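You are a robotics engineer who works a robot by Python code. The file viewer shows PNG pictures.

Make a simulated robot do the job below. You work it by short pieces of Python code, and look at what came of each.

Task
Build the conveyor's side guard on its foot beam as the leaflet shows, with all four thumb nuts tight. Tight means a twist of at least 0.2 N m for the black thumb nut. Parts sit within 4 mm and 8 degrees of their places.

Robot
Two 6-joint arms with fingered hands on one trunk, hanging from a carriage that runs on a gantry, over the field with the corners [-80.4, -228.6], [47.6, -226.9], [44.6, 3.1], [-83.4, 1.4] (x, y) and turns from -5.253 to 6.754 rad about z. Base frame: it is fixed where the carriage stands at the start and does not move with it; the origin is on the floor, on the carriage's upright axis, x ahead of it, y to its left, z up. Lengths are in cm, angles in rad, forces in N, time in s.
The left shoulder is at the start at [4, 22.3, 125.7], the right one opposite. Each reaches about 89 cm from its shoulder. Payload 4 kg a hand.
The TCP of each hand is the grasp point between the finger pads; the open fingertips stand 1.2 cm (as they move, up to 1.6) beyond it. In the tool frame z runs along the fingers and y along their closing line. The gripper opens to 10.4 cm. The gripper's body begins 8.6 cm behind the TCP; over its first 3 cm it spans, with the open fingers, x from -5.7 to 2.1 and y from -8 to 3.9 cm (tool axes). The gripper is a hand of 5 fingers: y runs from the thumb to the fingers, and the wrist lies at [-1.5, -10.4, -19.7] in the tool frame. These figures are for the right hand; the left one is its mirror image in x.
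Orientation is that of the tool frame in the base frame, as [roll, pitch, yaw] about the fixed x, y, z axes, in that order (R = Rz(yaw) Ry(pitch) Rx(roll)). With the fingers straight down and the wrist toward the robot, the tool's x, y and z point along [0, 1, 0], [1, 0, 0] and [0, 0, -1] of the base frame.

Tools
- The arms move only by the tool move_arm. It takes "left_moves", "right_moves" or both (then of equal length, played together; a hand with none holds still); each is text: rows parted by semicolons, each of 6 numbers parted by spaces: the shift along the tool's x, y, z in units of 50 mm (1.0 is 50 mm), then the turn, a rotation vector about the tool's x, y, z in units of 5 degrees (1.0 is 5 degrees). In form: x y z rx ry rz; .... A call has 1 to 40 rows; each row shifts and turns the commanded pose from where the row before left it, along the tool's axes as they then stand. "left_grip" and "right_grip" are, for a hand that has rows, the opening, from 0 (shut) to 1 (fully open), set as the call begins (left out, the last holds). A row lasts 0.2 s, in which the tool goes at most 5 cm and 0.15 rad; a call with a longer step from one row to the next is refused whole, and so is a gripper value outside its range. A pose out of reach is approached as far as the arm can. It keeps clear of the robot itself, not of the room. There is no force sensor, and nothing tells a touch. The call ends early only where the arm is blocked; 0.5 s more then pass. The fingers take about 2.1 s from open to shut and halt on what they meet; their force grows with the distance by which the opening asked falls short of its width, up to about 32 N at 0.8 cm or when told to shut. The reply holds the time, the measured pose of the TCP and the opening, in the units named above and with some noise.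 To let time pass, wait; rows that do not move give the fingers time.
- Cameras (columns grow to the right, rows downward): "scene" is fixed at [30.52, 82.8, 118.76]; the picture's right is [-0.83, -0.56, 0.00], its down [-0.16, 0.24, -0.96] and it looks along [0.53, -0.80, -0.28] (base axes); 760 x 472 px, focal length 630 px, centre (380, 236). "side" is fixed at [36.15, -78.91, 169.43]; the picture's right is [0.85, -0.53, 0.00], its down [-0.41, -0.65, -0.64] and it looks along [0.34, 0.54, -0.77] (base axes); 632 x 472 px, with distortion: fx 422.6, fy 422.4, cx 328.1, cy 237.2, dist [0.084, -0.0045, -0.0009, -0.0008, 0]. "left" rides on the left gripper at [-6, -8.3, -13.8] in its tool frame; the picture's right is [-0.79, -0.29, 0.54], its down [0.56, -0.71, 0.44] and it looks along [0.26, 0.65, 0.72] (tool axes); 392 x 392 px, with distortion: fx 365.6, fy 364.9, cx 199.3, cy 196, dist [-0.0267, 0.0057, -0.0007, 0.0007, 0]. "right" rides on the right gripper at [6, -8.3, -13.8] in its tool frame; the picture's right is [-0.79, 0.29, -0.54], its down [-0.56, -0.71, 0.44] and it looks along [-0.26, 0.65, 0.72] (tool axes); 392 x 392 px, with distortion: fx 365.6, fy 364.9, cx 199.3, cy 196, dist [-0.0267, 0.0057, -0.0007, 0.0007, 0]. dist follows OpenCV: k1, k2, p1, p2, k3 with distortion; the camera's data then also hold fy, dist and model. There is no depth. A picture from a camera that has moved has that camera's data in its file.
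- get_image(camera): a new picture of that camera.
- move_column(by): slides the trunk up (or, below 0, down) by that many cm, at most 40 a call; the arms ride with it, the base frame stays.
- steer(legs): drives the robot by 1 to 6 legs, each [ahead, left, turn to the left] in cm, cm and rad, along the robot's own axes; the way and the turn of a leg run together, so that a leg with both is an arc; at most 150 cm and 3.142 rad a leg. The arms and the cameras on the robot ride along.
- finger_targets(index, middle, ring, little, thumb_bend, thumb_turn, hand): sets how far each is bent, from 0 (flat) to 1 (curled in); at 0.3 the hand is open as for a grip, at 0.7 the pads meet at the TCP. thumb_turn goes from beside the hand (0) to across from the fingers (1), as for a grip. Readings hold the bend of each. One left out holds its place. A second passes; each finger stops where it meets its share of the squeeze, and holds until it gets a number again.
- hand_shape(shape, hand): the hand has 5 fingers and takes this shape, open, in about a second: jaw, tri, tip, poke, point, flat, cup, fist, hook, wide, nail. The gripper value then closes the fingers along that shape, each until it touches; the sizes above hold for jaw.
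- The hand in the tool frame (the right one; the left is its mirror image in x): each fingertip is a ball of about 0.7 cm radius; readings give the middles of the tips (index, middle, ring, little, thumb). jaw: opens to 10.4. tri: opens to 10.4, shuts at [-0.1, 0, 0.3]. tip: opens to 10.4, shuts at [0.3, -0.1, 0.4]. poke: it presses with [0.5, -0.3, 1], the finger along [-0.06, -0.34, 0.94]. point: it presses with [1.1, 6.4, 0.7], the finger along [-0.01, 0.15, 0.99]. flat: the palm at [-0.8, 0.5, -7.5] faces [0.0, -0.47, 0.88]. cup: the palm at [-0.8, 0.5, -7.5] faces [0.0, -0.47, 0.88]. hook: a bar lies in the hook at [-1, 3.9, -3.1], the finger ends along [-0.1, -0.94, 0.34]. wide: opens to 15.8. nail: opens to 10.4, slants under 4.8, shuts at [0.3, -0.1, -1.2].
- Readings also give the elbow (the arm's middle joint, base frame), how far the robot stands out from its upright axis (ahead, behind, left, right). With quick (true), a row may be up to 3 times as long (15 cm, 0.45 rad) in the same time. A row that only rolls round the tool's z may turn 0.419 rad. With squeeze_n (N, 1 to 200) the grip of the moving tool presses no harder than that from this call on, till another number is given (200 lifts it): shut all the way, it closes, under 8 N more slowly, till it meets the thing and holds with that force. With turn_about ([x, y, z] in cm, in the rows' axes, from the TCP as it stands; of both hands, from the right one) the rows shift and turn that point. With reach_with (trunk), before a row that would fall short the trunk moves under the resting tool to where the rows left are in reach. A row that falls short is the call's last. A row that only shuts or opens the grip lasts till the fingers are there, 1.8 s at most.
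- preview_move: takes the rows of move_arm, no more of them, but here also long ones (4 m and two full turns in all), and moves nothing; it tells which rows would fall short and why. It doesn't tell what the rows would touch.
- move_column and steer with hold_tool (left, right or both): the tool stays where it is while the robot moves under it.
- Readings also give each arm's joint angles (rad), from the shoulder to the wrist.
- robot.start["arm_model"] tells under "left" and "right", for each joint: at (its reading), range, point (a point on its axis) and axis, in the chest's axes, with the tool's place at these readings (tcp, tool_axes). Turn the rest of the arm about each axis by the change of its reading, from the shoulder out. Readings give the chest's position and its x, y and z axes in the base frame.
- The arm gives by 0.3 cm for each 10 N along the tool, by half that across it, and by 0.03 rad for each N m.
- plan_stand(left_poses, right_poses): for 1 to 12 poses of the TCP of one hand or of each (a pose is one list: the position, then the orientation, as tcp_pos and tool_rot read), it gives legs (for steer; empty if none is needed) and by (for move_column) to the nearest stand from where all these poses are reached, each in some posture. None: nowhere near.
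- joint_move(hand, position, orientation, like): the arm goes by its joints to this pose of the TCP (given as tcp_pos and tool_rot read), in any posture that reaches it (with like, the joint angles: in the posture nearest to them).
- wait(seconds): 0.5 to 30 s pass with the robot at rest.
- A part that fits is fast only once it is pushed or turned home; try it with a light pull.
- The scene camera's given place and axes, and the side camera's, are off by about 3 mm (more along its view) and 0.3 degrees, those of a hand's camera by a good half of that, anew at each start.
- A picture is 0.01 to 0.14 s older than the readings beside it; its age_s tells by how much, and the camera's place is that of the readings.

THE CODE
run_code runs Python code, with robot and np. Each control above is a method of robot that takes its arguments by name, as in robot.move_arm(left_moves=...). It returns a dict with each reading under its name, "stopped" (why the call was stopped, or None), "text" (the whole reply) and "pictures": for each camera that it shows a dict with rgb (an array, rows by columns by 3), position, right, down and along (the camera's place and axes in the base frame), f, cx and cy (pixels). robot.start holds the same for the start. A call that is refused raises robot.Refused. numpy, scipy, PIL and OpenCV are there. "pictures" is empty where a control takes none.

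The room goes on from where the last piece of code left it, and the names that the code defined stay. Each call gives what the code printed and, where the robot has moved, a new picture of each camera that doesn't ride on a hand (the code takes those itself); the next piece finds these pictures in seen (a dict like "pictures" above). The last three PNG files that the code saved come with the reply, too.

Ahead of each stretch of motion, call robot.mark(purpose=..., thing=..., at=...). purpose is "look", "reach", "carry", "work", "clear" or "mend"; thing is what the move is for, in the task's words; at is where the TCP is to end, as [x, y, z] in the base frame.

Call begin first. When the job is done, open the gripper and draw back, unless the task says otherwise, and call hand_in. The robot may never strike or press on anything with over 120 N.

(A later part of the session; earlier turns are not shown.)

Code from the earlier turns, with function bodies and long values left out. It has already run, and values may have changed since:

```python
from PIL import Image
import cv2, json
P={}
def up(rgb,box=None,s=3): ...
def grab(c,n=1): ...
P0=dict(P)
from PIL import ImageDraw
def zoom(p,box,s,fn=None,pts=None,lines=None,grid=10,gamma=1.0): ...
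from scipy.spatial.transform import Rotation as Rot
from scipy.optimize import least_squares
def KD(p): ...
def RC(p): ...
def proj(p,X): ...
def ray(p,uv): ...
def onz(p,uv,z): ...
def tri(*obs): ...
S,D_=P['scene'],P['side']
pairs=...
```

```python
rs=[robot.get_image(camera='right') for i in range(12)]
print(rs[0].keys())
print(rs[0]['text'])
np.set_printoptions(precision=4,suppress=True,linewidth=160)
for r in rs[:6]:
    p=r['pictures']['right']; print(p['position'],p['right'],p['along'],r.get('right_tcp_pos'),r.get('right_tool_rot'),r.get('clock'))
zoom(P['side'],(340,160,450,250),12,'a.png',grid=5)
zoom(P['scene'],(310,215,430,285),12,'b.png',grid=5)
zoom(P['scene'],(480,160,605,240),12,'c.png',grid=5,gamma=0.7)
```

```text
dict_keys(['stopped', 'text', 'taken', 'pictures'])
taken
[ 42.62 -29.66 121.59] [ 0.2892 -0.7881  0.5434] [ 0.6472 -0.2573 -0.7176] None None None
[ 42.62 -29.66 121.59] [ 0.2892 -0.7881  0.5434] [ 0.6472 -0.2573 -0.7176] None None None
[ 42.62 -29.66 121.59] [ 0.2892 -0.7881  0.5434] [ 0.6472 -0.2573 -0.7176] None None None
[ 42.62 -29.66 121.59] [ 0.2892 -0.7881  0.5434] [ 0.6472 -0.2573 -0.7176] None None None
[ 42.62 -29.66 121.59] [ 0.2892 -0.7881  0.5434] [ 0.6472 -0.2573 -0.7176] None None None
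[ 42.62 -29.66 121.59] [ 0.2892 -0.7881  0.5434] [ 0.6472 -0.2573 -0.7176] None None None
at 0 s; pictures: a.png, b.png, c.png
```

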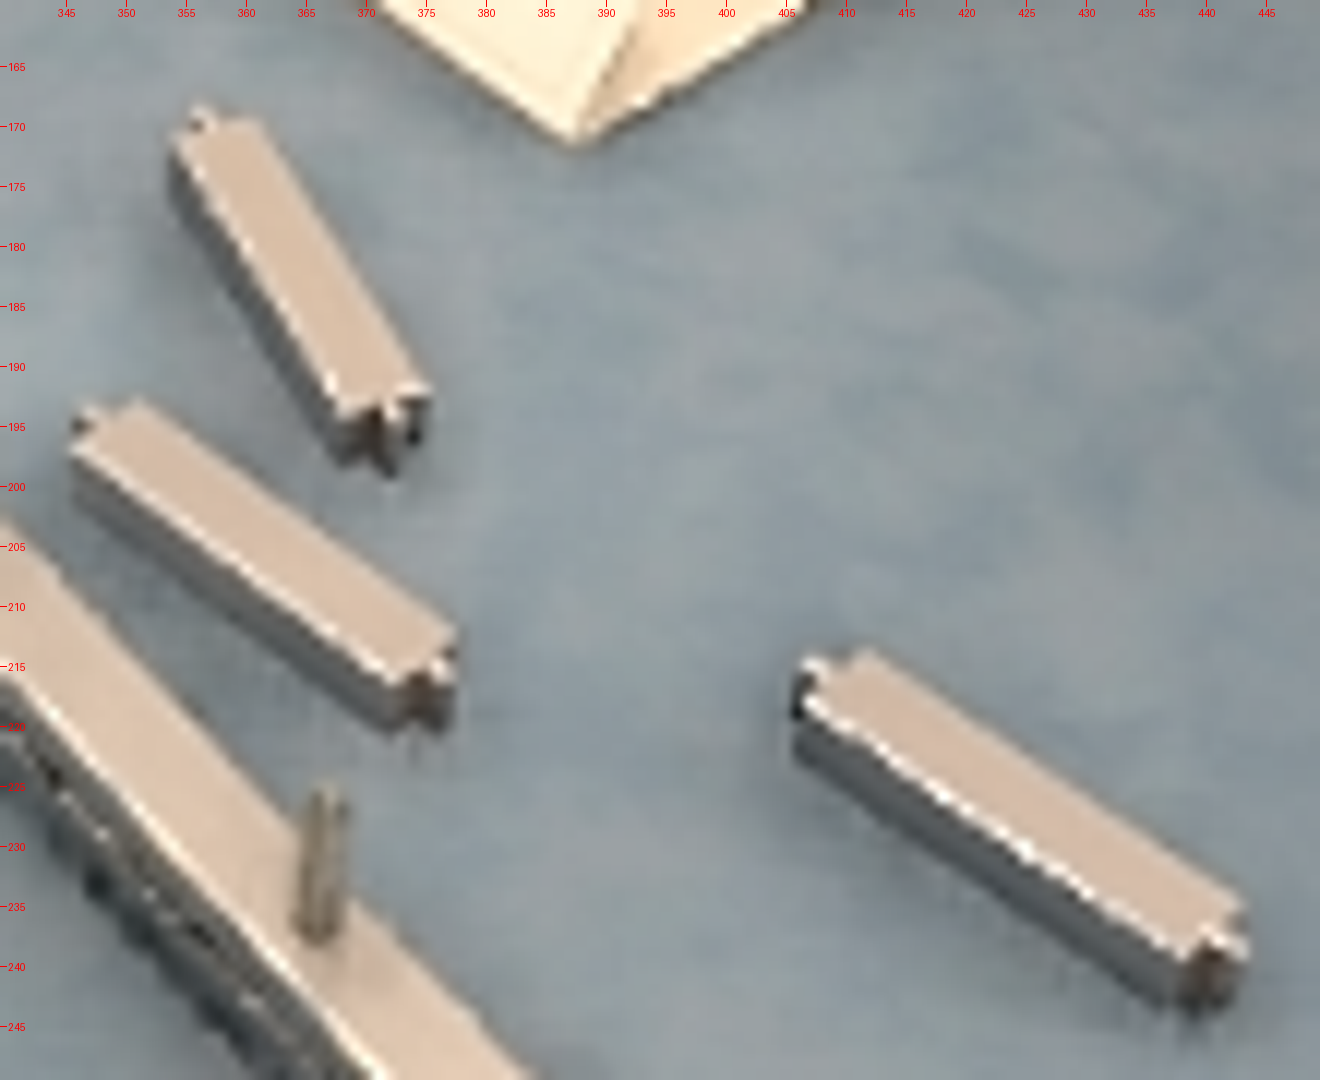

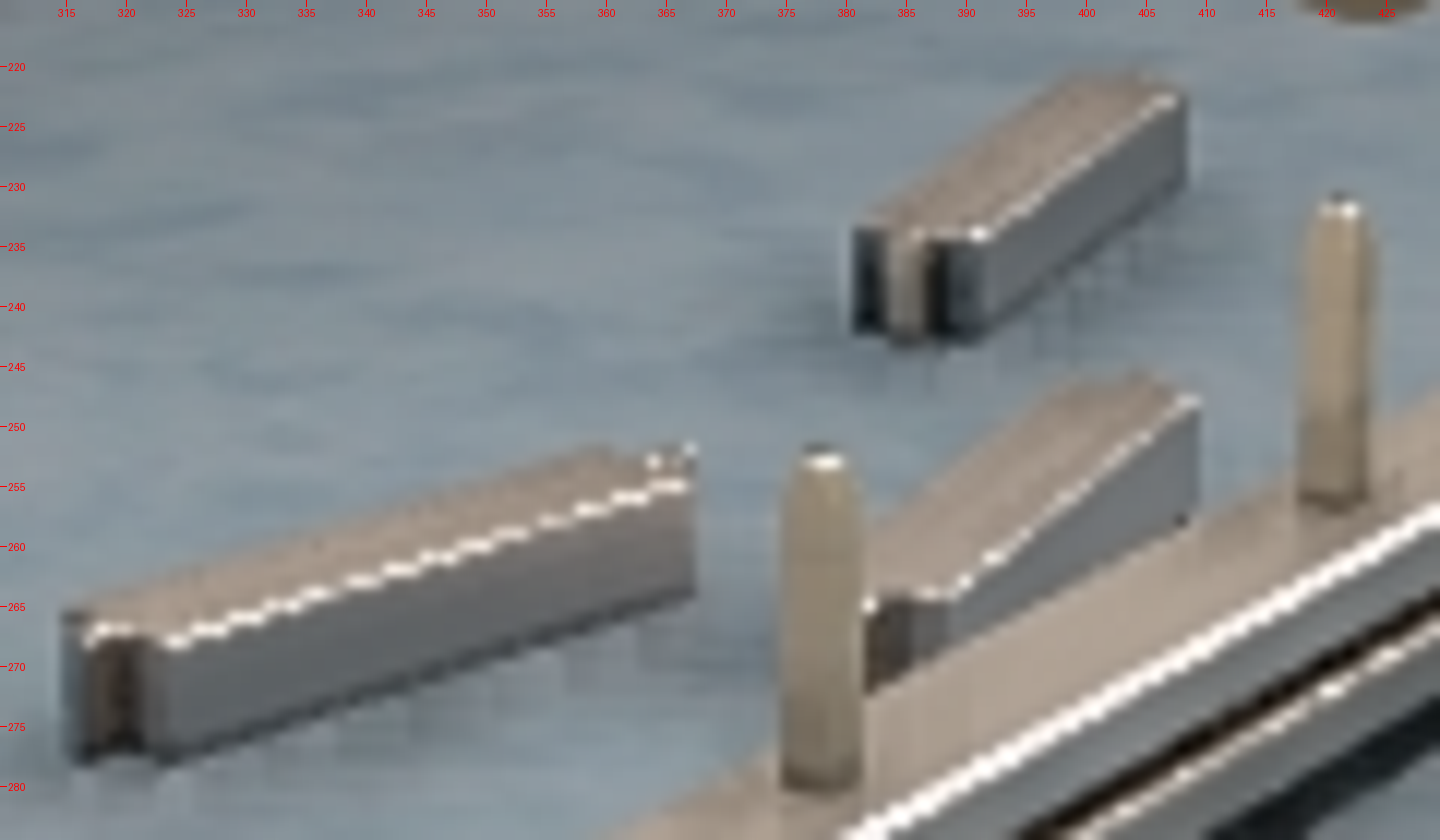

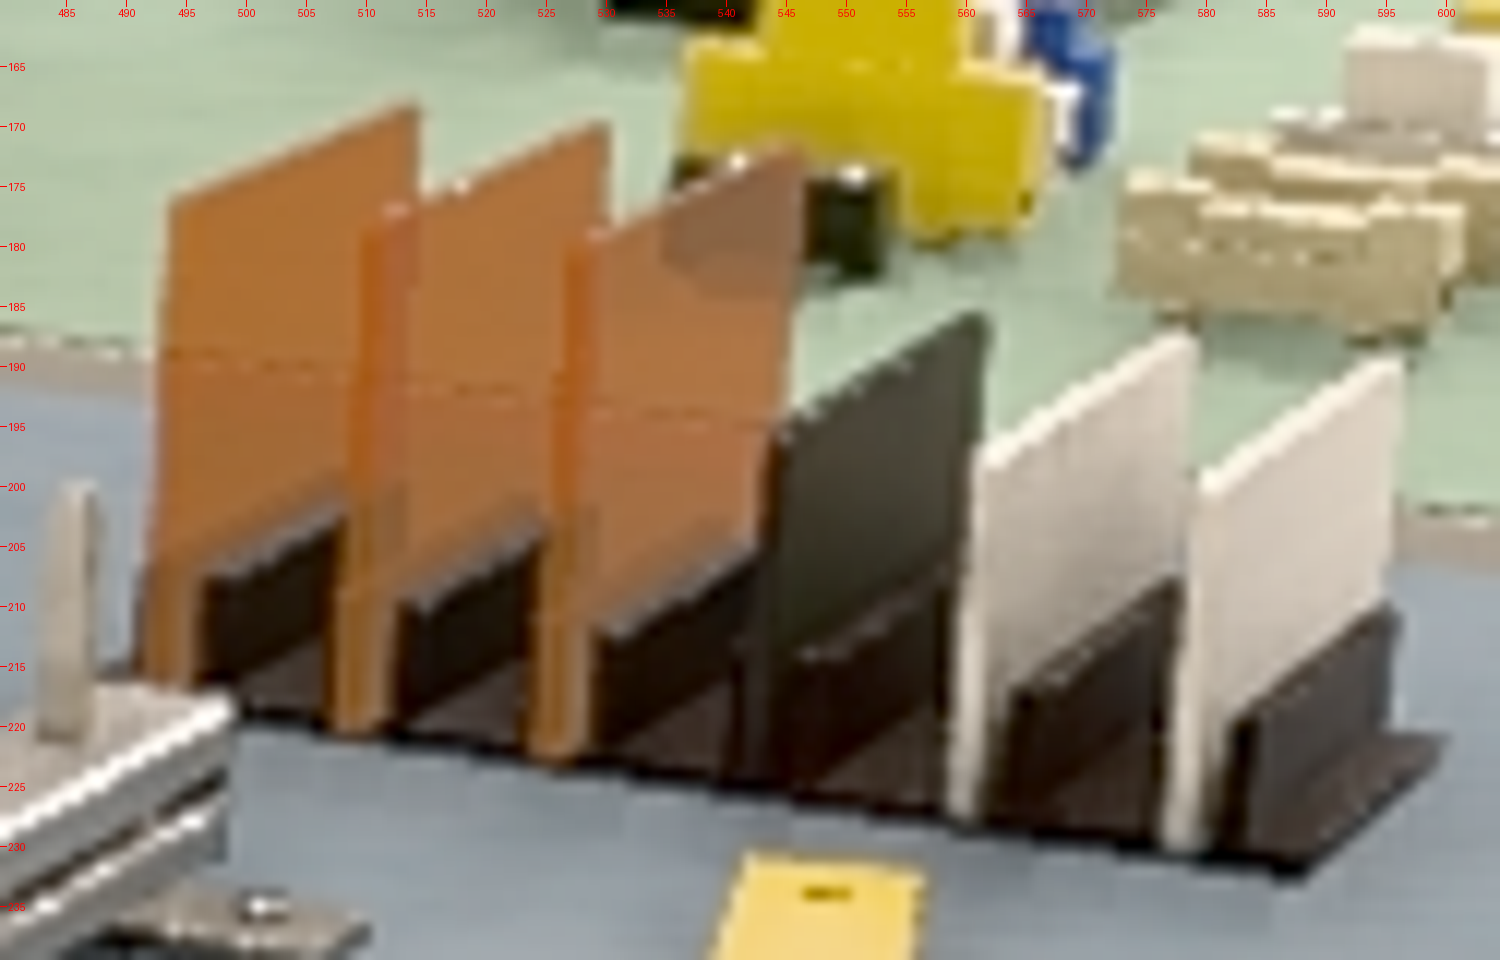

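```python
np.set_printoptions(precision=2,suppress=True,linewidth=160)
OB={k:{'scene':a,'side':b} for k,(a,b) in pairs.items()}
def add(k,**kw): OB.setdefault(k,{}).update(kw)
add('pin3top',right=(114.3,64.5));add('pin4top',right=(197.1,127.5));add('hole3',right=(81.7,195.1));add('hole4',right=(178.7,232.3))
add('foot2a',right=(173.1,185.6));add('foot2b',right=(157.7,174.7));add('bolt2',right=(169.9,172.4))
add('nutA',left=(293.1,224.4));add('nutB',left=(381.5,21.9));add('leafBL',left=(236.6,103.5))
add('Afp',scene=(247.5,367.3),left=(299.5,163.9));add('Afm',scene=(266.2,358.2),left=(320.6,150.8));add('Anp',scene=(379,423.5),left=(384.4,300.2),side=(200.8,143.7));add('Anm',scene=(396.2,409.8),side=(203.6,149.8))
add('Bfp',scene=(242.5,330.3),left=(317.1,96.2));add('Bfm',scene=(260.3,323),left=(337.1,83.3));add('Bnp',scene=(347.8,376.8),left=(387.3,205),side=(231.3,146.2));add('Bnm',scene=(365.7,366.7),side=(234.3,152.3))
add('Cfp',scene=(264.8,310.8),left=(349.5,60.2));add('Cfm',scene=(280,304.2),left=(368.8,46.2));add('Cnp',scene=(373.2,346.5),side=(247.5,157.7));add('Cnm',scene=(387.8,337.8),side=(251.3,163.7))
add('Dfp',scene=(332.5,312.8),side=(286,155));add('Dfm',scene=(345,306.2),side=(290.4,160.7));add('Dnp',scene=(454.8,346.2),side=(229.7,178));add('Dnm',scene=(465.5,337.3),side=(233.7,184.6))
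add('b1pn',side=(353.5,171.2),scene=(323.3,268.3));add('b1pf',side=(360.8,169.1),scene=(314.5,265.5));add('b1mn',side=(367.8,194.5),scene=(367.4,254.8));add('b1mf',side=(375.5,191.8),scene=(359.5,251.8))
add('b2pn',side=(345.2,196.8),scene=(388.5,264.5));add('b2mn',side=(372.2,216.6),scene=(409.5,247.8),right=(85.5,46.1));add('b2mf',side=(378,212.4),right=(90.3,37.5))
add('b3pn',side=(405.9,218.1),scene=(391.3,234.2),right=(135.9,46.7));add('b3pf',side=(411.8,213.5),scene=(380.5,233.5),right=(138.9,39.5));add('b3mn',side=(437.8,239.5),scene=(408.4,222.3),right=(187.9,81.1));add('b3mf',side=(443.4,234.8),right=(190.9,73.7))
for k,a,b in [('W1p',(385.5,343.2),(580.3,199.7)),('W1m',(425.6,394.5),(595.5,189.3)),('W2p',(400.6,333.8),(561.8,197.7)),('W2m',(441.2,383.1),(578,187.3)),('Kp',(414.8,324.6),(544.5,195.5)),('Km',(456.6,371.2),(561,185.5)),('O1p',(430.9,308.4),(527.7,180.1)),('O1m',(474.6,355.4),(546,171.4)),('O2p',(445.4,299.2),(510.7,178.3)),('O2m',(489.4,345.1),(529.5,169.6)),('O3p',(459.1,290.6),(494.5,176.5)),('O3m',(503.8,334.9),(513.7,167.8))]:
    add(k,side=a,scene=b)
cams=['scene','side','left','right']
def corr(p,d):
    q=dict(p); R=RC(p)
    q['position']=np.array(p['position'])+R.T@d[:3]
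    R2=Rot.from_rotvec(d[3:]).as_matrix()@R
    q['right'],q['down'],q['along']=R2; return q
names=list(OB)
X0=np.array([tri(*[(P0[c],uv) for c,uv in OB[k].items()])[0] for k in names])
sig={'scene':[.3,.3,.5]+[.005]*3,'side':[.3,.3,.5]+[.005]*3,'left':[.17,.17,.25]+[.003]*3,'right':[.17,.17,.25]+[.003]*3}
groups=[['pin1top','pin2top','pin3top','pin4top'],['hole3','hole4'],['nutA','nutB','nutC','nutD'],['foot1a','foot1b','foot2a','foot2b'],[k for k in names if k[0] in 'ABCD'],[k for k in names if k[0]=='b' and k[1] in '123'],['W1p','W1m','W2p','W2m','Kp','Km'],[k for k in names if k[0]=='O']]
def res(x):
    C={c:corr(P0[c],x[6*i:6*i+6]) for i,c in enumerate(cams)}
    X=x[24:].reshape(-1,3); out=[]
    for c in cams:
        idx=[i for i,k in enumerate(names) if c in OB[k]]
        out.append(((proj(C[c],X[idx])-np.array([OB[names[i]][c] for i in idx]))/0.35).ravel())
    for i,c in enumerate(cams): out.append(x[6*i:6*i+6]/sig[c])
    for g in groups:
        z=X[[names.index(k) for k in g],2]; out.append((z-z.mean())/0.03)
    return np.concatenate(out)
r=least_squares(res,np.r_[np.zeros(24),X0.ravel()],loss='soft_l1')
CAL={c:r.x[6*i:6*i+6] for i,c in enumerate(cams)}
for c in cams: print(c,CAL[c][:3],np.degrees(CAL[c][3:]))
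PT=dict(zip(names,r.x[24:].reshape(-1,3)))
for k in names: print(k,PT[k],[ (proj(corr(P0[c],CAL[c]),PT[k])[0]-uv).round(1).tolist() for c,uv in OB[k].items()])
```

```text
scene [-0.05  0.01 -0.09] [ 0.1  -0.25 -0.18]
side [-0.01 -0.04 -0.01] [-0.03 -0.03 -0.12]
left [ 0.04  0.05 -0.16] [-0.03 -0.02 -0.01]
right [ 0.02 -0.05  0.15] [0.22 0.06 0.43]
pin1top [82.79  4.42 87.97] [[0.0, -0.0], [-0.0, -0.0]]
pin2top [83.   -9.58 87.97] [[-0.1, -0.0], [-0.1, 0.2]]
pin3top [ 83.05 -23.54  87.97] [[0.1, 0.4], [-0.2, 0.1], [0.2, -0.2]]
pin4top [ 83.25 -37.53  87.97] [[-0.1, 0.1], [-0.4, 0.2], [0.2, -0.2]]
hole4 [ 71.33 -43.69  80.8 ] [[0.0, 0.1], [0.0, -0.3], [0.1, 0.1]]
hole3 [ 67.79 -29.96  80.81] [[0.0, 0.0], [0.0, 0.2], [-0.0, -0.1]]
nutA [74.02 40.74 81.37] [[-0.2, -0.0], [-0.2, -0.1], [0.3, 0.0]]
nutB [93.93 15.34 81.37] [[0.1, 0.1], [0.1, -0.0], [-0.1, -0.0]]
nutC [86.98 11.3  81.37] [[0.0, -0.0], [-0.0, -0.1]]
nutD [65.82 10.74 81.37] [[-0.1, -0.1], [-0.2, 0.4]]
foot1a [77.8   3.96 80.05] [[-0.1, -0.3], [-0.4, 0.3]]
foot1b [77.82  6.7  80.07] [[0.0, 0.2], [0.2, 0.1]]
foot2a [ 78.47 -40.14  80.05] [[-0.1, -0.4], [-0.2, 0.3], [-0.0, -0.1]]
foot2b [ 78.4  -37.26  80.06] [[-0.0, 0.0], [0.2, -0.2], [-0.1, 0.1]]
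bolt1 [79.18  5.47 80.56] [[-0.0, -0.0], [-0.1, 0.1]]
bolt2 [ 79.83 -38.65  80.52] [[0.0, -0.0], [0.1, 0.0], [-0.1, -0.0]]
beamNL [81.4   8.28 83.11] [[-0.1, -0.1], [-0.1, 0.2]]
beamNR [ 81.86 -41.53  83.16] [[0.0, 0.0], [0.0, -0.0]]
leafBL [100.78  38.54  79.87] [[0.1, 0.0], [0.1, 0.1], [-0.2, 0.0]]
leafBR [106.22  -3.46  80.1 ] [[-0.1, -0.1], [-0.1, 0.3]]
Afp [80.28 35.93 82.66] [[-0.0, 0.5], [0.1, -0.2]]
Afm [80.12 32.92 82.65] [[0.0, 0.0], [-0.0, -0.0]]
Anp [61.03 36.93 82.64] [[0.1, -0.2], [-0.2, -0.0], [-0.4, 0.9]]
Anm [60.89 33.91 82.65] [[0.0, 0.0], [0.1, 0.0]]
Bfp [88.27 28.77 82.64] [[0.2, -0.1], [-0.3, -0.0]]
Bfm [87.97 25.75 82.64] [[-0.1, -0.3], [0.1, 0.1]]
Bnp [69.19 31.1  82.64] [[-0.0, -0.1], [0.1, 0.2], [0.3, -0.2]]
Bnm [68.79 28.04 82.65] [[0.1, 0.0], [0.2, -0.7]]
Cfp [90.21 22.47 82.65] [[0.1, 0.3], [-0.1, -0.1]]
Cfm [90.11 19.5  82.66] [[-0.5, 0.2], [0.4, 0.0]]
Cnp [71.   23.2  82.65] [[0.0, -0.0], [0.0, -0.1]]
Cnm [70.81 20.08 82.64] [[0.1, -0.0], [0.0, -0.3]]
Dfp [81.72 17.68 82.66] [[-0.1, 0.0], [-0.0, 0.5]]
Dfm [81.67 14.74 82.65] [[-0.0, -0.0], [-0.0, 0.0]]
Dnp [62.43 17.5  82.65] [[0.0, 0.0], [0.1, -0.1]]
Dnm [62.41 14.45 82.65] [[0.2, 0.1], [0.3, -0.7]]
b1pn [96.44  1.17 81.56] [[0.1, -0.2], [0.1, 0.1]]
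b1pf [98.82  0.72 81.55] [[-0.1, -0.1], [0.0, -0.2]]
b1mn [94.27 -9.38 81.55] [[0.1, -0.7], [0.2, -0.0]]
b1mf [96.58 -9.99 81.56] [[-0.1, 0.3], [-0.1, -0.0]]
b2pn [87.95 -6.81 81.56] [[0.1, -0.0], [0.0, 0.1]]
b2mn [ 89.94 -17.45  81.55] [[0.0, 0.0], [-0.0, -0.2], [-0.1, 0.0]]
b2mf [ 92.31 -16.98  81.56] [[-0.0, -0.1], [0.0, 0.1]]
b3pn [ 97.68 -23.    81.58] [[0.4, -0.2], [-0.1, 0.3], [-0.2, 0.9]]
b3pf [100.06 -22.5   81.56] [[0.0, -0.0], [-0.2, -0.1], [-0.1, 0.3]]
b3mn [ 99.79 -33.54  81.54] [[-0.1, -0.1], [0.2, -0.4], [0.1, -0.2]]
b3mf [102.11 -33.25  81.56] [[0.1, 0.3], [-0.1, -0.1]]
W1p [ 67.55 -51.79  87.15] [[-0.0, 0.1], [-0.1, 0.0]]
W1m [ 67.65 -64.13  87.15] [[0.1, -0.1], [0.1, 0.1]]
W2p [ 71.58 -51.77  87.14] [[-0.0, -0.0], [0.0, -0.2]]
W2m [ 71.68 -64.07  87.15] [[0.1, -0.1], [0.1, 0.1]]
Kp [ 75.49 -51.72  87.14] [[-0.1, 0.1], [-0.1, -0.2]]
Km [ 75.79 -63.92  87.15] [[-0.1, 0.2], [-0.3, 0.0]]
O1p [ 79.49 -51.56  90.16] [[0.1, -0.2], [0.2, 0.1]]
O1m [ 79.61 -63.95  90.16] [[0.0, -0.1], [0.1, 0.0]]
O2p [ 83.57 -51.52  90.16] [[-0.0, 0.1], [-0.1, -0.1]]
O2m [ 83.68 -63.92  90.16] [[0.1, -0.2], [0.3, 0.1]]
O3p [ 87.55 -51.48  90.16] [[-0.1, 0.2], [-0.2, -0.1]]
O3m [ 87.75 -63.86  90.16] [[0.1, -0.2], [0.2, 0.3]]
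at 0 s; pictures: none, as the robot has not moved
```

```python
AM=robot.start['arm_model']
def rotm(a,t):
    a=a/np.linalg.norm(a);K=np.array([[0,-a[2],a[1]],[a[2],0,-a[0]],[-a[1],a[0],0]])
    return np.eye(3)+np.sin(t)*K+(1-np.cos(t))*K@K
JI=[0,1,3,4,5,6]
AMn={h:dict(at=np.array(AM[h]['at']),pt=np.array(AM[h]['point']),ax=np.array(AM[h]['axis']),rg=np.array(AM[h]['range']),tcp=np.array(AM[h]['tcp']),R=Rot.from_matrix(np.array(AM[h]['tool_axes']).T).as_matrix()) for h in AM}
def fk(h,q,full=False):
    m=AMn[h];R=np.eye(3);t=np.zeros(3);pts=[];axs=[]
    for i in JI:
        p=R@m['pt'][i]+t;a=R@m['ax'][i];pts.append(p);axs.append(a)
        Ri=rotm(a,q[i]-m['at'][i]);R=Ri@R;t=Ri@(t-p)+p
    if full: return R@m['tcp']+t,R@m['R'],np.array(pts),np.array(axs)
    return R@m['tcp']+t,R@m['R']
def Rz(t): return rotm(np.array([0,0,1.]),t)
def Ry(t): return rotm(np.array([0,1.,0]),t)
def Rx(t): return rotm(np.array([1.,0,0]),t)
def ik(h,p,R,stand,q0,it=60):
    # stand: x,y,heading,chest z
    C=Rz(stand[2]);pc=C.T@(np.array(p)-np.array([stand[0],stand[1],stand[3]]));Rc=C.T@R
    q=np.array(q0,float).copy();m=AMn[h]
    for _ in range(it):
        a,B,pts,axs=fk(h,q,True)
        e=np.r_[pc-a,20*Rot.from_matrix(Rc@B.T).as_rotvec()]
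        if np.linalg.norm(e)<1e-3: break
        J=np.vstack([np.cross(axs,a-pts).T,20*axs.T])
        d=J.T@np.linalg.solve(J@J.T+0.5*np.eye(6),e)
        d*=min(1,0.3/np.abs(d).max())
        q[JI]+=d;q=np.clip(q,m['rg'][:,0],m['rg'][:,1])
    return q,np.linalg.norm(e)
def margin(h,q):
    m=AMn[h];return np.min(np.minimum(q-m['rg'][:,0],m['rg'][:,1]-q)[JI])
def armpts(h,q,stand):
    a,B,pts,axs=fk(h,q,True);C=Rz(stand[2]);return pts@C.T+np.array([stand[0],stand[1],stand[3]])
def Rzy(z,y):
    z=np.array(z,float);z/=np.linalg.norm(z);y=np.array(y,float);y=y-z*(y@z);y/=np.linalg.norm(y)
    return np.column_stack([np.cross(y,z),y,z])
qL0=AMn['left']['at'];qR0=AMn['right']['at']
Rg=Rzy([0,0,-1],[0,1,0]);Rp=Rzy([1,0,0],[0,1,0]);Rp2=Rzy([0,-1,0],[1,0,0])
pinsxy=np.array([PT['pin%dtop'%i][:2] for i in (1,2,3,4)])
for stand in [(20,0,0,125.7),(25,-10,0,125.7),(25,-20,0,125.7),(30,-20,0,130),(20,-20,0,120),(25,-30,0,125.7)]:
    print(stand)
    for p in [(73.4,34.8,81.5),(83.3,21,81.5)]:
        q,e=ik('left',p,Rg,stand,qL0);print('  g',q,round(e,2),round(margin('left',q),2),armpts('left',q,stand)[2])
    for xy in pinsxy[[0,3]]:
      for RR in (Rp,Rp2):
        q2,e=ik('left',(*xy,96),RR,stand,q);print('  p',q2,round(e,2),round(margin('left',q2),2),armpts('left',q2,stand)[2])
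print(onz(corr(S,CAL['scene']),(427,459.5),79.65),onz(corr(S,CAL['scene']),(648,218),79.65))
```

```text
(20, 0, 0, 125.7)
  g [ 0.44 -0.06  0.    1.28 -0.71 -1.7   1.5 ] 0.0 0.31 [41.37 20.12 95.92]
  g [ 0.86 -0.27  0.    0.51 -0.8  -1.56  1.87] 0.0 0.14 [ 51.1   13.26 106.27]
  p [ 0.23 -0.4   0.    1.07 -2.25 -0.93  3.  ] 12.49 0.0 [34.09  8.85 95.52]
  p [ 0.4   0.01  0.    1.44  1.39 -0.95  0.33] 0.0 0.42 [40.14 22.81 95.16]
  p [ 1.19 -0.4   0.    0.03 -1.59 -1.82  3.  ] 60.02 0.0 [ 54.5    8.85 116.63]
  p [ 0.94 -0.4   0.    0.31  1.77 -0.36 -0.6 ] 20.74 0.0 [ 51.35   8.85 109.43]
(25, -10, 0, 125.7)
  g [ 0.3   0.18  0.    1.47 -0.48 -1.72  1.43] 0.0 0.29 [41.9  18.34 94.23]
  g [ 0.6  -0.13  0.    1.01 -0.75 -1.64  1.6 ] 0.0 0.27 [50.72  7.96 99.19]
  p [ 0.   -0.4   0.    1.45 -2.14 -0.71  3.  ] 6.95 0.0 [32.06 -1.15 94.03]
  p [ 0.25  0.29  0.    1.6   1.66 -0.95  0.35] 0.0 0.69 [40.15 22.25 94.55]
  p [ 0.73 -0.4   0.    0.06 -2.09 -1.75  3.  ] 44.74 0.0 [ 52.28  -1.15 104.01]
  p [ 0.36 -0.4   0.    1.26  0.82 -0.74  0.16] 18.83 0.0 [42.96 -1.15 97.11]
(25, -20, 0, 125.7)
  g [ 0.32  0.4   0.    1.35 -0.26 -1.62  1.43] 0.0 0.39 [41.98 15.64 96.59]
  g [ 0.61  0.06  0.    1.   -0.6  -1.58  1.52] 0.0 0.42 [51.15  4.39 99.27]
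  p [ 0.   -0.21  0.    1.54 -1.82 -0.65  3.  ] 3.75 0.0 [32.07 -4.93 92.06]
  p [ 0.3   0.52  0.    1.42  1.97 -1.01  0.2 ] 0.0 0.89 [40.68 19.54 98.14]
  p [ 0.39 -0.4   0.    0.57 -2.39 -1.43  3.  ] 31.93 0.0 [ 43.85 -11.15  97.55]
  p [ 0.31 -0.4   0.    1.42  0.92 -0.86  0.23] 7.25 0.0 [ 41.41 -11.15  96.4 ]
(30, -20, 0, 130)
  g [ 0.14  0.43  0.    1.44 -0.22 -1.56  1.51] 0.0 0.45 [41.41 16.52 99.4 ]
  g [ 0.43  0.07  0.    1.15 -0.59 -1.57  1.54] 0.0 0.44 [ 51.07   4.56 100.05]
  p [-0.15 -0.18  0.    1.57 -1.95 -0.66  3.  ] 7.94 0.0 [31.89 -3.99 96.1 ]
  p [ 0.14  0.56  0.    1.47  2.09 -0.98  0.07] 0.0 0.77 [ 41.16  20.59 101.58]
  p [ 0.24 -0.4   0.    0.6  -2.5  -1.46  3.  ] 32.3 0.0 [ 44.4  -11.15  99.93]
  p [ 0.15 -0.4   0.    1.5   0.97 -0.89  0.11] 7.95 0.0 [ 41.6  -11.15  99.1 ]
(20, -20, 0, 120)
  g [ 0.53  0.37  0.    1.23 -0.32 -1.67  1.35] 0.0 0.34 [42.85 14.74 93.86]
  g [ 0.82  0.06  0.    0.8  -0.61 -1.59  1.51] 0.0 0.42 [51.22  4.24 98.81]
  p [ 0.17 -0.24  0.    1.51 -1.66 -0.67  2.95] 0.0 0.05 [32.78 -5.86 87.6 ]
  p [ 0.48  0.49  0.    1.36  1.85 -1.05  0.33] 0.0 0.89 [40.63 18.44 94.38]
  p [ 0.57 -0.4   0.    0.53 -2.27 -1.41  3.  ] 31.73 0.0 [ 43.67 -11.15  94.98]
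  p [ 0.49 -0.4   0.    1.34  0.86 -0.85  0.37] 6.44 0.0 [ 41.46 -11.15  93.39]
(25, -30, 0, 125.7)
  g [ 0.41  0.56  0.    1.09 -0.13 -1.42  1.37] 0.0 0.58 [ 43.53  10.51 100.19]
  g [ 0.67  0.24  0.    0.86 -0.46 -1.46  1.46] 0.0 0.55 [ 52.11   0.34 101.31]
  p [ 0.    0.05  0.    1.57 -1.53 -0.65  3.  ] 2.9 0.0 [32.15 -6.13 91.33]
  p [ 0.43  0.66  0.    1.08  2.15 -1.22  0.03] 0.0 0.71 [ 43.03  13.47 102.28]
  p [ 0.17 -0.4   0.    0.97 -2.47 -1.13  3.  ] 23.47 0.0 [ 37.47 -21.15  95.03]
  p [ 0.27 -0.31  0.    1.57  1.06 -0.95  0.34] 0.0 0.09 [ 40.63 -18.16  94.9 ]
[56.13 35.74 79.65] [ 57.23 -73.69  79.65]
at 0 s; pictures: none, as the robot has not moved
```

```python
TZ=79.65
posts={}
for k in 'ABCD':
    f=(PT[k+'fp']+PT[k+'fm'])/2;n=(PT[k+'np']+PT[k+'nm'])/2;d=(f-n);L=np.linalg.norm(d);d[2]=0;d/=np.linalg.norm(d)
    posts[k]=dict(n=np.r_[n[:2],TZ+1.5],d=d);print(k,n,f,L,np.degrees(np.arctan2(d[1],d[0])))
import itertools
def evalstand(h,stand,poses,q0):
    q=q0;worst=9;out=[]
    for p,R in poses:
        q,e=ik(h,p,R,stand,q,40)
        m=margin(h,q) if e<0.05 else -e
        m=min(m,abs(q[5])-0.2,q[3]-0.3)
        worst=min(worst,m);out.append(q)
        if worst<0: break
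    return worst,out
poses=[]
for k in 'ABCD':
    o=posts[k];poses.append((o['n']+12.5*o['d'],Rzy([0,0,-1],np.cross([0,0,1],o['d']))))
for xy in pinsxy:
    poses+= [((*xy,103),Rp2),((*xy,95.6),Rp2)]
out=[]
for x,y,th,z in itertools.product([18,24,30],[0,-8,-16,-24],[-0.3,-0.5,-0.7,-0.9],[125.7,132]):
    w,qs=evalstand('left',(x,y,th,z),poses,qL0);out.append((w,x,y,th,z))
out.sort(reverse=True)
for o in out[:12]: print(np.array(o))
w,qs=evalstand('left',out[0][1:],poses,qL0)
for q in qs: print(q,armpts('left',q,out[0][1:])[2])
```

```text
A [60.96 35.42 82.65] [80.2  34.42 82.65] 19.261388920493815 -2.962673356276866
B [68.99 29.57 82.64] [88.12 27.26 82.64] 19.268440524929424 -6.87717981553102
C [70.91 21.64 82.64] [90.16 20.98 82.66] 19.263114438410994 -1.9513650227146613
D [62.42 15.97 82.65] [81.7  16.21 82.65] 19.283190681709055 0.7078456904329309
[  0.29  18.   -24.    -0.3  132.  ]
[  0.17  18.   -16.    -0.3  132.  ]
[  0.12  18.   -16.    -0.3  125.7 ]
[  0.11  18.     0.    -0.5  132.  ]
[  0.07  24.   -16.    -0.3  132.  ]
[  0.06  18.    -8.    -0.3  132.  ]
[ -0.05  30.   -16.    -0.3  125.7 ]
[ -0.22  18.   -16.    -0.5  132.  ]
[ -0.39  18.    -8.    -0.3  125.7 ]
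[ -0.49  18.   -16.    -0.5  125.7 ]
[ -0.54  30.     0.    -0.5  125.7 ]
[ -0.72  24.   -24.    -0.3  125.7 ]
[ 0.14  0.73  0.    1.05  0.08 -1.31  1.65] [ 41.44  16.01 106.93]
[ 0.48  0.55  0.    0.74 -0.18 -1.24  1.54] [ 49.28   8.35 107.33]
[ 0.59  0.42  0.    0.67 -0.31 -1.33  1.67] [ 51.61   3.71 107.55]
[ 0.23  0.38  0.    1.26 -0.26 -1.65  1.76] [ 42.05   5.36 101.63]
[ 0.16  0.94  0.    1.15  2.57 -0.97 -0.12] [ 42.49  20.92 112.5 ]
[ 0.31  0.79  0.    0.8   2.45 -1.17 -0.27] [ 45.54  16.31 109.81]
[ 0.14  0.72  0.    1.53  2.15 -0.66  0.17] [ 41.35  15.86 106.77]
[ 0.2   0.61  0.    1.25  2.23 -0.81 -0.09] [ 42.39  12.39 104.92]
[ 0.22  0.31  0.    1.65  1.48 -0.66  0.5 ] [ 41.14   3.22 100.68]
[ 0.24  0.3   0.    1.4   1.76 -0.68  0.13] [ 41.71   2.55 100.77]
[ 0.34 -0.07  0.    1.53  1.11 -0.68  0.49] [ 41.51 -10.34 100.69]
[ 0.36 -0.02  0.    1.29  1.44 -0.62  0.13] [ 42.56  -8.94 100.89]
at 0 s; pictures: none, as the robot has not moved
```

```python
out=[]
for x,y,th,z in itertools.product([14,18,22,26],[-18,-24,-30,-36],[0,-0.1,-0.2,-0.3],[125.7]):
    w,qs=evalstand('left',(x,y,th,z),poses,qL0);out.append((w,x,y,th,z))
out.sort(reverse=True)
for o in out[:12]: print(np.array(o))
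w,qs=evalstand('left',out[0][1:],poses,qL0)
for q in qs: print(q,armpts('left',q,out[0][1:])[2])
import inspect
print([m for m in dir(robot) if not m.startswith('_')])
for m in ['move_arm','steer','preview_move','hand_shape','finger_targets','mark','joint_move','plan_stand']:
    try: print(m,inspect.signature(getattr(robot,m)))
    except Exception as e: print(m,e)
```

```text
[  0.31  26.   -36.    -0.1  125.7 ]
[  0.31  18.   -30.    -0.2  125.7 ]
[  0.29  22.   -36.    -0.2  125.7 ]
[  0.26  14.   -24.    -0.3  125.7 ]
[  0.21  14.   -18.    -0.3  125.7 ]
[  0.19  26.   -36.     0.   125.7 ]
[  0.19  18.   -24.    -0.2  125.7 ]
[  0.18  22.   -36.    -0.1  125.7 ]
[  0.17  22.   -30.    -0.1  125.7 ]
[  0.13  18.   -18.    -0.3  125.7 ]
[  0.13  14.   -18.    -0.2  125.7 ]
[  0.13  22.   -24.    -0.2  125.7 ]
[ 0.25  0.8   0.    1.05  0.13 -1.28  1.39] [ 43.56   9.35 103.13]
[ 0.51  0.6   0.    0.88 -0.11 -1.28  1.3 ] [ 50.62   3.39 102.37]
[ 0.54  0.47  0.    0.94 -0.24 -1.42  1.43] [ 52.15  -0.56 101.02]
[ 0.2   0.49  0.    1.47 -0.17 -1.7   1.56] [42.65  0.92 96.46]
[ 0.27  1.    0.    1.15  2.51 -1.18  0.03] [ 42.88  13.87 108.64]
[ 0.37  0.86  0.    0.88  2.38 -1.33 -0.11] [ 45.76  10.56 105.8 ]
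[ 0.13  0.88  0.    1.64  2.29 -0.79  0.24] [ 40.6   11.57 104.29]
[ 0.15  0.74  0.    1.44  2.26 -0.92  0.06] [ 41.25   8.21 101.02]
[ 0.15  0.45  0.    1.91  1.56 -0.78  0.66] [41.15 -0.05 95.48]
[ 0.12  0.4   0.    1.72  1.72 -0.8   0.37] [40.45 -1.51 94.65]
[ 0.21 -0.08  0.    1.92  1.05 -0.98  0.68] [ 41.85 -18.03  92.75]
[ 0.17 -0.04  0.    1.75  1.23 -0.88  0.45] [ 40.67 -16.53  92.28]
['Refused', 'start']
move_arm (**given)
steer (**given)
preview_move (**given)
hand_shape (**given)
finger_targets (**given)
mark (**given)
joint_move (**given)
plan_stand (**given)
at 0 s; pictures: none, as the robot has not moved
```

```python
ST=(18,-28,-0.25,125.7)
print(evalstand('left',ST,poses,qL0)[0])
R0=Rzy([0,0,-1],[1,0,0])
q=qL0
for t in np.linspace(0,1,6):
    q,e=ik('left',(59.25,42.47,107.65),R0,(18*t,-28*t,-0.25*t,125.7),q);print(q,round(e,2))
LAST=robot.start
def leg_to(x,y,th):
    x0,y0,t0=LAST['robot x, y, heading'];d=Rz(-t0)[:2,:2]@np.array([x-x0,y-y0]);t=th-t0
    if abs(t)>1e-4:
        M=np.array([[np.sin(t)/t,-(1-np.cos(t))/t],[(1-np.cos(t))/t,np.sin(t)/t]]);d=np.linalg.solve(M,d)
    return [float(d[0]),float(d[1]),float(t)]
def tcp(h,r=None):
    r=r or LAST
    return np.array(r[h+'_tcp_pos'],float),Rot.from_euler('xyz',r[h+'_tool_rot']).as_matrix()
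def show(r,h=None):
    print('t',r['clock'],'stopped',r['stopped'],'base',r['robot x, y, heading'],r['chest position'])
    for hh in ([h] if h else ['left','right']):
        print(' ',hh,r[hh+'_tcp_pos'],r[hh+'_tool_rot'],'gap',r[hh+'_finger_gap'],'bend',r[hh+'_bend'],'q',r[hh+'_joint angles'])
robot.mark(purpose='reach',thing='post',at=[73.4,34.8,81.6])
LAST=robot.steer(legs=[leg_to(*ST[:3])],hold_tool='left')
print(LAST['text'])
```

```text
0.25431190774294277
[ 0.73  0.49  0.    1.73  0.51 -1.8   0.08] 0.0
[ 0.49  0.94  0.    1.84  0.89 -1.59  0.26] 0.0
[ 0.05  1.55  0.    1.86  1.37 -1.07  0.4 ] 4.34
[ 0.03  1.64  0.    1.87  1.48 -1.07  0.41] 14.9
[-0.01  1.7   0.    1.92  1.52 -1.07  0.48] 25.39
[-0.09  1.78  0.    1.89  1.56 -1.07  0.51] 33.16
clock: 2.1
left_tcp_pos: [59.34, 42.69, 107.74]
left_tool_rot: [3.141, -0.004, 1.572]
left_finger_gap: 10.34
left_shape: jaw
left_bend: [0.3, 0.3, 0.3, 0.3, 0.3, 0.98]
left_fingertips: [[-1.14, 5.8, 0.41], [1.01, 5.95, 0.37], [3.03, 5.9, 0.03], [5.45, 5.53, -1.79], [0.02, -5.87, 0.22]]
left_joint angles: [0.407, 1.045, 0.0, 1.89, 0.967, -1.508, 0.321]
left_elbow: [21.29, 45.45, 111.08]
right_tcp_pos: [53.71, -44.18, 107.61]
right_tool_rot: [3.141, 0.0, 1.515]
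right_finger_gap: 10.38
right_shape: jaw
right_bend: [0.3, 0.3, 0.3, 0.3, 0.3, 0.98]
right_fingertips: [[1.08, 5.84, 0.3], [-1.01, 5.98, 0.32], [-3.13, 5.87, 0.04], [-5.61, 5.51, -1.79], [0.01, -5.86, 0.19]]
right_joint angles: [0.546, 0.464, 0.0, 2.159, 0.51, -1.993, 0.276]
right_elbow: [25.32, -44.79, 101.21]
trunk travel left (down, up): [-43.0, 37.0]
robot x, y, heading: [4.8, -5.77, -0.053]
stands out: [59.4, 9.4, 59.6, 44.8]
chest position: [4.73, -5.75, 125.75]
chest axes: [[0.9985, -0.055, 0.0004], [0.055, 0.9985, -0.0003], [-0.0003, 0.0003, 1.0]]
cut short: leg 1
at 2 s; pictures: scene, side
```

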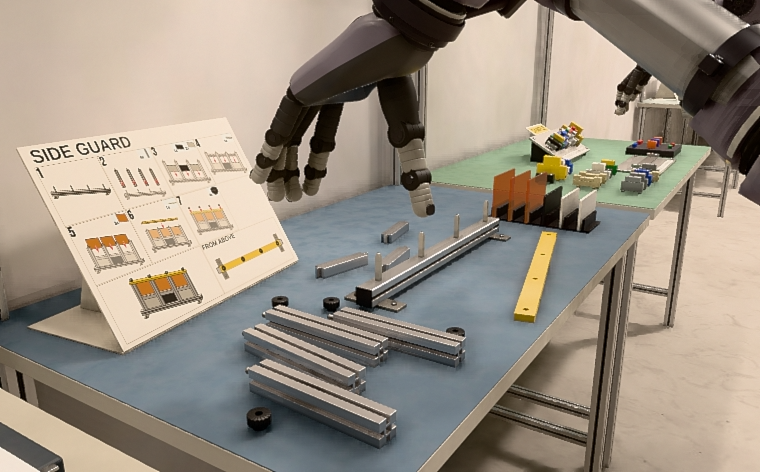

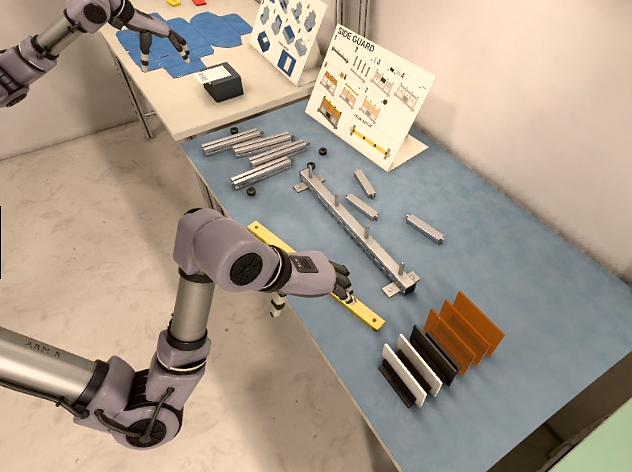

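```python
CAMT={}
for h in ['left','right']:
    CAMT[h]=None
A_=(RC(P0['left'])@R0)   # cam axes in tool frame (rows)
B_=(RC(P0['right'])@R0)
Bm=B_*np.array([-1,1,1]);Bm[0]*=-1
Am=Rot.from_matrix((A_+Bm)/2).as_matrix();Rr=Am*np.array([-1,1,1]);Rr[0]*=-1
CAMT={'left':(np.array([-6,-8.3,-13.8]),Am),'right':(np.array([6,-8.3,-13.8]),Rr)}
def campose(h,p=None):
    p=p or robot.get_image(camera=h)['pictures'][h]
    R=Rot.from_matrix(RC(p).T@CAMT[h][1]).as_matrix()
    return np.array(p['position'])-R@CAMT[h][0],R
def stand(r=None):
    r=r or LAST;c=r['chest position'];a=r['chest axes'][0]
    return (c[0],c[1],np.arctan2(a[1],a[0]),c[2])
def fkw(h,r=None):
    r=r or LAST;a,B=fk(h,np.array(r[h+'_joint angles']));C=np.array(r['chest axes']).T
    return C@a+np.array(r['chest position']),C@B
def eul(R): return Rot.from_matrix(R).as_euler('xyz')
np.set_printoptions(precision=3,suppress=True,linewidth=160)
for h in ['left','right']:
    for nm,(p,R) in [('read',tcp(h)),('cam',campose(h)),('fk',fkw(h))]: print(h,nm,p,eul(R))
def slerp(Ra,Rb,t): return Ra@Rot.from_rotvec(t*Rot.from_matrix(Ra.T@Rb).as_rotvec()).as_matrix()
def ang(Ra,Rb): return np.linalg.norm(Rot.from_matrix(Ra.T@Rb).as_rotvec())
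def densify(start,wps,step=4.0,rstep=0.13,blend=3.0):
    """wps: list of (p,R[,step]); corners are rounded"""
    pts=[(np.array(start[0],float),start[1],step)]+[(np.array(w[0],float),w[1],w[2] if len(w)>2 else step) for w in wps]
    # time per segment in rows
    T=[max(np.linalg.norm(b[0]-a[0])/b[2],ang(a[1],b[1])/rstep,1e-3) for a,b in zip(pts[:-1],pts[1:])]
    cum=np.r_[0,np.cumsum(T)];n=max(1,int(np.ceil(cum[-1]-1e-6)))
    def at(t):
        t=min(max(t,0),cum[-1]);i=min(np.searchsorted(cum,t,side='right')-1,len(T)-1);s=(t-cum[i])/T[i]
        return pts[i][0]*(1-s)+pts[i+1][0]*s,slerp(pts[i][1],pts[i+1][1],s)
    out=[]
    for k in range(1,n+1):
        t=cum[-1]*k/n;w=min(blend/4,t,cum[-1]-t)
        p,R=at(t)
        if w>1e-6: p=np.mean([at(t+u)[0] for u in np.linspace(-w,w,7)],0)
        out.append((p,R))
    return out
def rows_of(start,seq):
    p,R=start;rows=[]
    for p2,R2 in seq:
        rows.append(np.r_[R.T@(p2-p)/5,np.degrees(Rot.from_matrix(R.T@R2).as_rotvec())/5]);p,R=p2,R2
    return '; '.join(' '.join('%.5f'%v for v in r) for r in rows)
def check(h,seq,st=None,q=None,verbose=False):
    st=st or stand();q=np.array(LAST[h+'_joint angles']) if q is None else q;worst=9;emax=0;dq=0;ez=999
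    for p,R in seq:
        q2,e=ik(h,p,R,st,q);dq=max(dq,np.abs(q2-q).max());q=q2;worst=min(worst,margin(h,q));emax=max(emax,e);ez=min(ez,armpts(h,q,st)[2][2])
        if verbose: print(p.round(1),q.round(2),round(e,2))
    print('check',h,'rows',len(seq),'margin %.2f err %.2f maxdq %.2f elbow z %.0f'%(worst,emax,dq,ez),'qend',q.round(2))
    return q,emax
CMD={h:campose(h) for h in ['left','right']}
def go(h,wps,grip=None,step=4.0,rstep=0.13,blend=3.0,hold=0,dry=False,seq=None,quiet=False,**kw):
    global LAST
    seq=seq or (densify(CMD[h],wps,step,rstep,blend) if wps else [])
    seq=list(seq)+[seq[-1] if seq else CMD[h]]*hold
    if dry or not quiet:
        q,e=check(h,seq)
        if dry: return seq
        if e>0.3: raise Exception('not reachable in model')
    for i in range(0,len(seq),40):
        part=seq[i:i+40];a={h+'_moves':rows_of(CMD[h],part)}
        if grip is not None and i==0: a[h+'_grip']=float(grip)
        LAST=robot.move_arm(**a,**kw);CMD[h]=part[-1]
        extra=[l for l in LAST['text'].split('\n') if l.split(':')[0] not in LAST and l.strip()]
        if extra: print('TEXT:',extra)
        if LAST['stopped']: print('STOPPED',LAST['stopped']);break
    p,R=campose(h)
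    print(h,'t',LAST['clock'],'at',p.round(2),'err',(p-CMD[h][0]).round(2),'rot err',Rot.from_matrix(R@CMD[h][1].T).as_rotvec().round(3),'gap',LAST[h+'_finger_gap'],'bend',LAST[h+'_bend'],'chest z',LAST['chest position'][2])
    return LAST
oA=posts['A'];RgA=Rzy([0,0,-1],np.cross([0,0,1],oA['d']))
pre=np.array([68,35.2,98.])
seq=go('left',[(pre,RgA)],dry=True)
q,_=check('left',seq)
s0=np.array(stand())
for t in np.linspace(0,1,6):
    q,e=ik('left',pre,RgA,tuple(s0*(1-t)+t*np.array(ST)),q);print(q,round(e,2),round(margin('left',q),2))
print(robot.preview_move(left_moves=rows_of(CMD['left'],seq))['text'])
```

```text
left read [ 59.34  42.69 107.74] [ 3.141 -0.004  1.572]
left cam [ 59.342  42.6   107.609] [ 3.141 -0.002  1.573]
left fk [ 59.329  42.637 107.726] [ 3.139 -0.002  1.572]
right read [ 53.71 -44.18 107.61] [3.141 0.    1.515]
right cam [ 53.622 -44.155 107.68 ] [-3.141 -0.001  1.513]
right fk [ 53.7   -44.183 107.76 ] [3.14  0.    1.516]
check left rows 12 margin 0.17 err 0.00 maxdq 0.18 elbow z 102 qend [ 0.85  0.13  0.    1.11 -0.58 -1.84  1.29]
check left rows 12 margin 0.17 err 0.00 maxdq 0.18 elbow z 102 qend [ 0.85  0.13  0.    1.11 -0.58 -1.84  1.29]
[ 0.845  0.134  0.     1.105 -0.576 -1.838  1.287] 0.0 0.17
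[ 0.734  0.295  0.     1.277 -0.445 -1.897  1.249] 0.0 0.11
[ 0.608  0.486  0.     1.42  -0.257 -1.945  1.274] 0.0 0.06
[ 0.433  0.727  0.     1.547  0.017 -1.959  1.389] 0.0 0.05
[ 0.102  1.108  0.     1.675  0.471 -1.841  1.685] 0.0 0.17
[-0.48   1.676  0.     1.753  1.069 -1.441  2.151] 6.42 0.57
every row is in reach
left fingertips at the last pose, as now bent (base frame): [[69.3, 41.0, 97.7], [67.2, 41.2, 97.6], [65.1, 41.3, 98.0], [62.7, 41.1, 99.8], [67.6, 29.4, 97.8]]
at 2 s; pictures: scene, side
```

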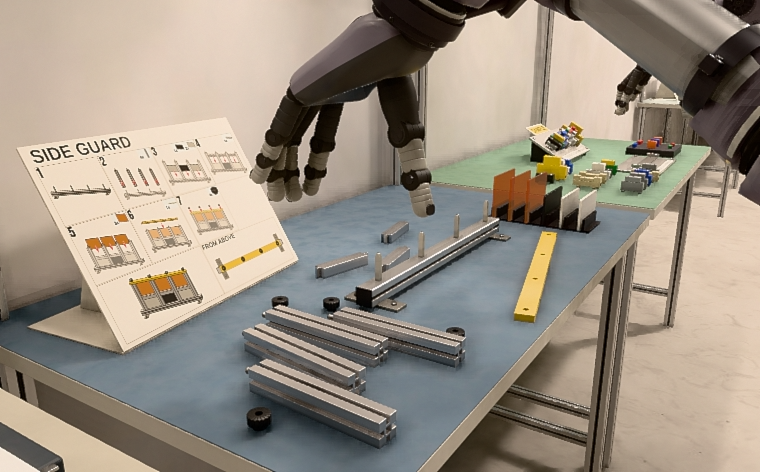

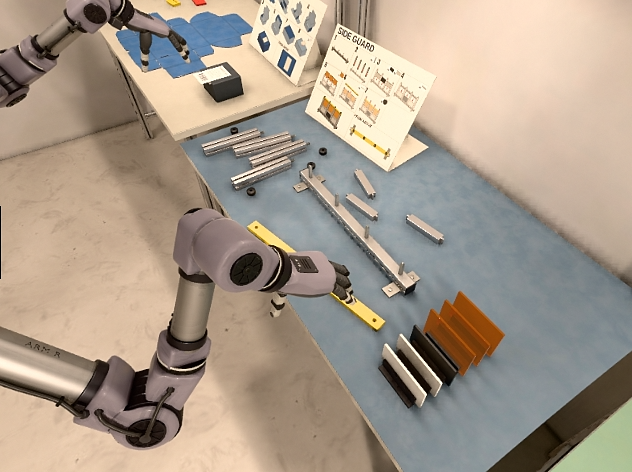

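```python
def evalstand(h,stand,poses,q0):
    q=q0;worst=9;out=[]
    for p,R in poses:
        q,e=ik(h,p,R,stand,q,40)
        m=margin(h,q) if e<0.05 else -e
        m=min(m,abs(q[5])-0.2,q[3]-0.3,(1.25-q[1]))
        worst=min(worst,m);out.append(q)
        if worst<0: break
    return worst,out
def pposes(ks,pins):
    poses=[]
    for k in ks:
        o=posts[k];R=Rzy([0,0,-1],np.cross([0,0,1],o['d']));p=o['n']+12.5*o['d']
        poses+=[(p,R),(p+[0,0,8],R)]
    for i in pins: poses+= [((*pinsxy[i],103),Rp2),((*pinsxy[i],95.6),Rp2)]
    return poses
ps=pposes('ABCD',[0,1,2,3])
out=[]
for x,y,th,z in itertools.product([14,20,26,32],[-16,-24,-32,-40],[0.1,-0.05,-0.2,-0.35],[125.7,133]):
    w,qs=evalstand('left',(x,y,th,z),ps,qL0);out.append((w,x,y,th,z))
out.sort(reverse=True)
for o in out[:12]: print(np.array(o))
```

```text
[  0.192  20.    -24.     -0.2   133.   ]
[  0.187  26.    -32.     -0.05  133.   ]
[  0.154  32.    -40.      0.1   125.7  ]
[  0.128  32.    -40.     -0.05  125.7  ]
[  0.108  26.    -24.     -0.2   133.   ]
[  0.093  20.    -32.     -0.2   125.7  ]
[  0.089  14.    -16.     -0.2   125.7  ]
[  0.085  26.    -32.     -0.05  125.7  ]
[  0.073  14.    -16.     -0.35  133.   ]
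[  0.064  20.    -16.     -0.2   133.   ]
[  0.041  20.    -16.     -0.35  133.   ]
[  0.04  20.   -32.    -0.05 125.7 ]
at 2 s; pictures: none, as the robot has not moved
```

```python
from scipy.optimize import minimize
def cost(s):
    q=qL0;w=9
    for p,R in ps:
        q,e=ik('left',p,R,s,q,40);m=margin('left',q) if e<0.05 else -e
        w=min(w,m,abs(q[5])-0.2,q[3]-0.25,1.35-q[1])
    return -w
x0=np.array([22,-27,-0.15,133.])
r=minimize(cost,x0,method='Nelder-Mead',options=dict(maxfev=250,initial_simplex=np.vstack([x0,x0+np.diag([3,4,0.1,4])])))
print(r.x,r.fun)
ST=tuple(r.x)
def post_grasp(k,s=12.5,dz=0.45):
    o=posts[k];R=Rzy([0,0,-1],np.cross([0,0,1],o['d']));return o['n']+s*o['d']+[0,0,dz],R
for k,i in zip('ABCD',[3,2,1,0]):
    p,R=post_grasp(k);q,e=ik('left',p,R,ST,qL0)
    seq=densify((p,R),[(p+[0,0,8],R),(np.r_[p[:2]*0.6+0.4*pinsxy[i],100],slerp(R,Rp2,0.45)),(np.r_[pinsxy[i],104],Rp2),(np.r_[pinsxy[i],95.6],Rp2)])
    check('left',seq,ST,q)
```

```text
[ 25.115 -26.923  -0.223 138.567] -0.2867297193578504
check left rows 23 margin 0.31 err 0.00 maxdq 0.22 elbow z 104 qend [ 0.22 -0.05  0.    1.28  1.61 -0.69 -0.12]
check left rows 20 margin 0.53 err 0.00 maxdq 0.27 elbow z 106 qend [ 0.13  0.26  0.    1.34  1.92 -0.76 -0.13]
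check left rows 21 margin 0.49 err 0.00 maxdq 0.35 elbow z 110 qend [ 0.13  0.54  0.    1.15  2.3  -0.94 -0.29]
check left rows 21 margin 0.00 err 1.47 maxdq 1.12 elbow z 107 qend [ 0.37  0.7   0.    0.54  2.39 -1.38 -0.45]
at 2 s; pictures: none, as the robot has not moved
```

```python
s0=stand()
for h in ['left','right']:
    print(ik(h,*CMD[h],(s0[0],s0[1],s0[2],138.2),np.array(LAST[h+'_joint angles'])))
robot.mark(purpose='reach',thing='post',at=[73.4,34.8,81.6])
LAST=robot.move_column(by=12.5,hold_tool='both');show(LAST)
LAST=robot.steer(legs=[leg_to(25,-27,-0.22)]);print(LAST['text'])
CMD={h:campose(h) for h in ['left','right']}
P1={c:grab(c,4) for c in cams}
Image.fromarray(np.hstack([P1['left']['rgb'],P1['right']['rgb']])).resize((1568,784),Image.LANCZOS).save('b.png')
```

```text
(array([ 0.178,  0.919,  0.   ,  1.815,  0.804, -1.267,  0.259]), np.float64(5.7185824938936675e-05))
(array([ 0.255,  0.409,  0.   ,  2.082,  0.378, -1.654,  0.199]), np.float64(0.0006221269839550451))
t 4.5 stopped None base [4.79, -5.76, -0.051] [4.6, -5.79, 137.95]
  left [59.28, 42.75, 107.56] [-3.141, -0.002, 1.572] gap 10.34 bend [0.3, 0.3, 0.3, 0.3, 0.3, 0.98] q [0.176, 0.925, 0.0, 1.817, 0.808, -1.265, 0.26]
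  right [53.64, -44.13, 107.59] [3.14, 0.001, 1.514] gap 10.36 bend [0.3, 0.3, 0.3, 0.3, 0.3, 0.98] q [0.258, 0.408, 0.0, 2.079, 0.377, -1.655, 0.195]
clock: 6.8
left_tcp_pos: [86.53, 10.93, 107.56]
left_tool_rot: [3.139, -0.004, 1.4]
left_finger_gap: 10.34
left_shape: jaw
left_bend: [0.3, 0.3, 0.3, 0.3, 0.3, 0.98]
left_fingertips: [[-1.14, 5.8, 0.41], [1.01, 5.95, 0.37], [3.03, 5.9, 0.03], [5.45, 5.53, -1.79], [0.02, -5.87, 0.22]]
left_joint angles: [0.176, 0.925, 0.0, 1.819, 0.81, -1.267, 0.262]
left_elbow: [45.91, 18.77, 118.24]
right_tcp_pos: [66.09, -73.63, 107.65]
right_tool_rot: [-3.141, 0.0, 1.344]
right_finger_gap: 10.36
right_shape: jaw
right_bend: [0.3, 0.3, 0.3, 0.3, 0.3, 0.98]
right_fingertips: [[1.08, 5.84, 0.3], [-1.01, 5.98, 0.32], [-3.13, 5.87, 0.04], [-5.61, 5.51, -1.79], [0.01, -5.86, 0.19]]
right_joint angles: [0.26, 0.408, 0.0, 2.08, 0.379, -1.656, 0.195]
right_elbow: [31.08, -65.76, 108.18]
trunk travel left (down, up): [-55.4, 24.6]
robot x, y, heading: [24.34, -27.79, -0.23]
stands out: [59.4, 9.4, 57.9, 42.8]
chest position: [24.39, -27.34, 138.1]
chest axes: [[0.9743, -0.2255, 0.0], [0.2255, 0.9743, -0.0001], [0.0, 0.0001, 1.0]]
at 7 s; pictures: scene, side, b.png
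```

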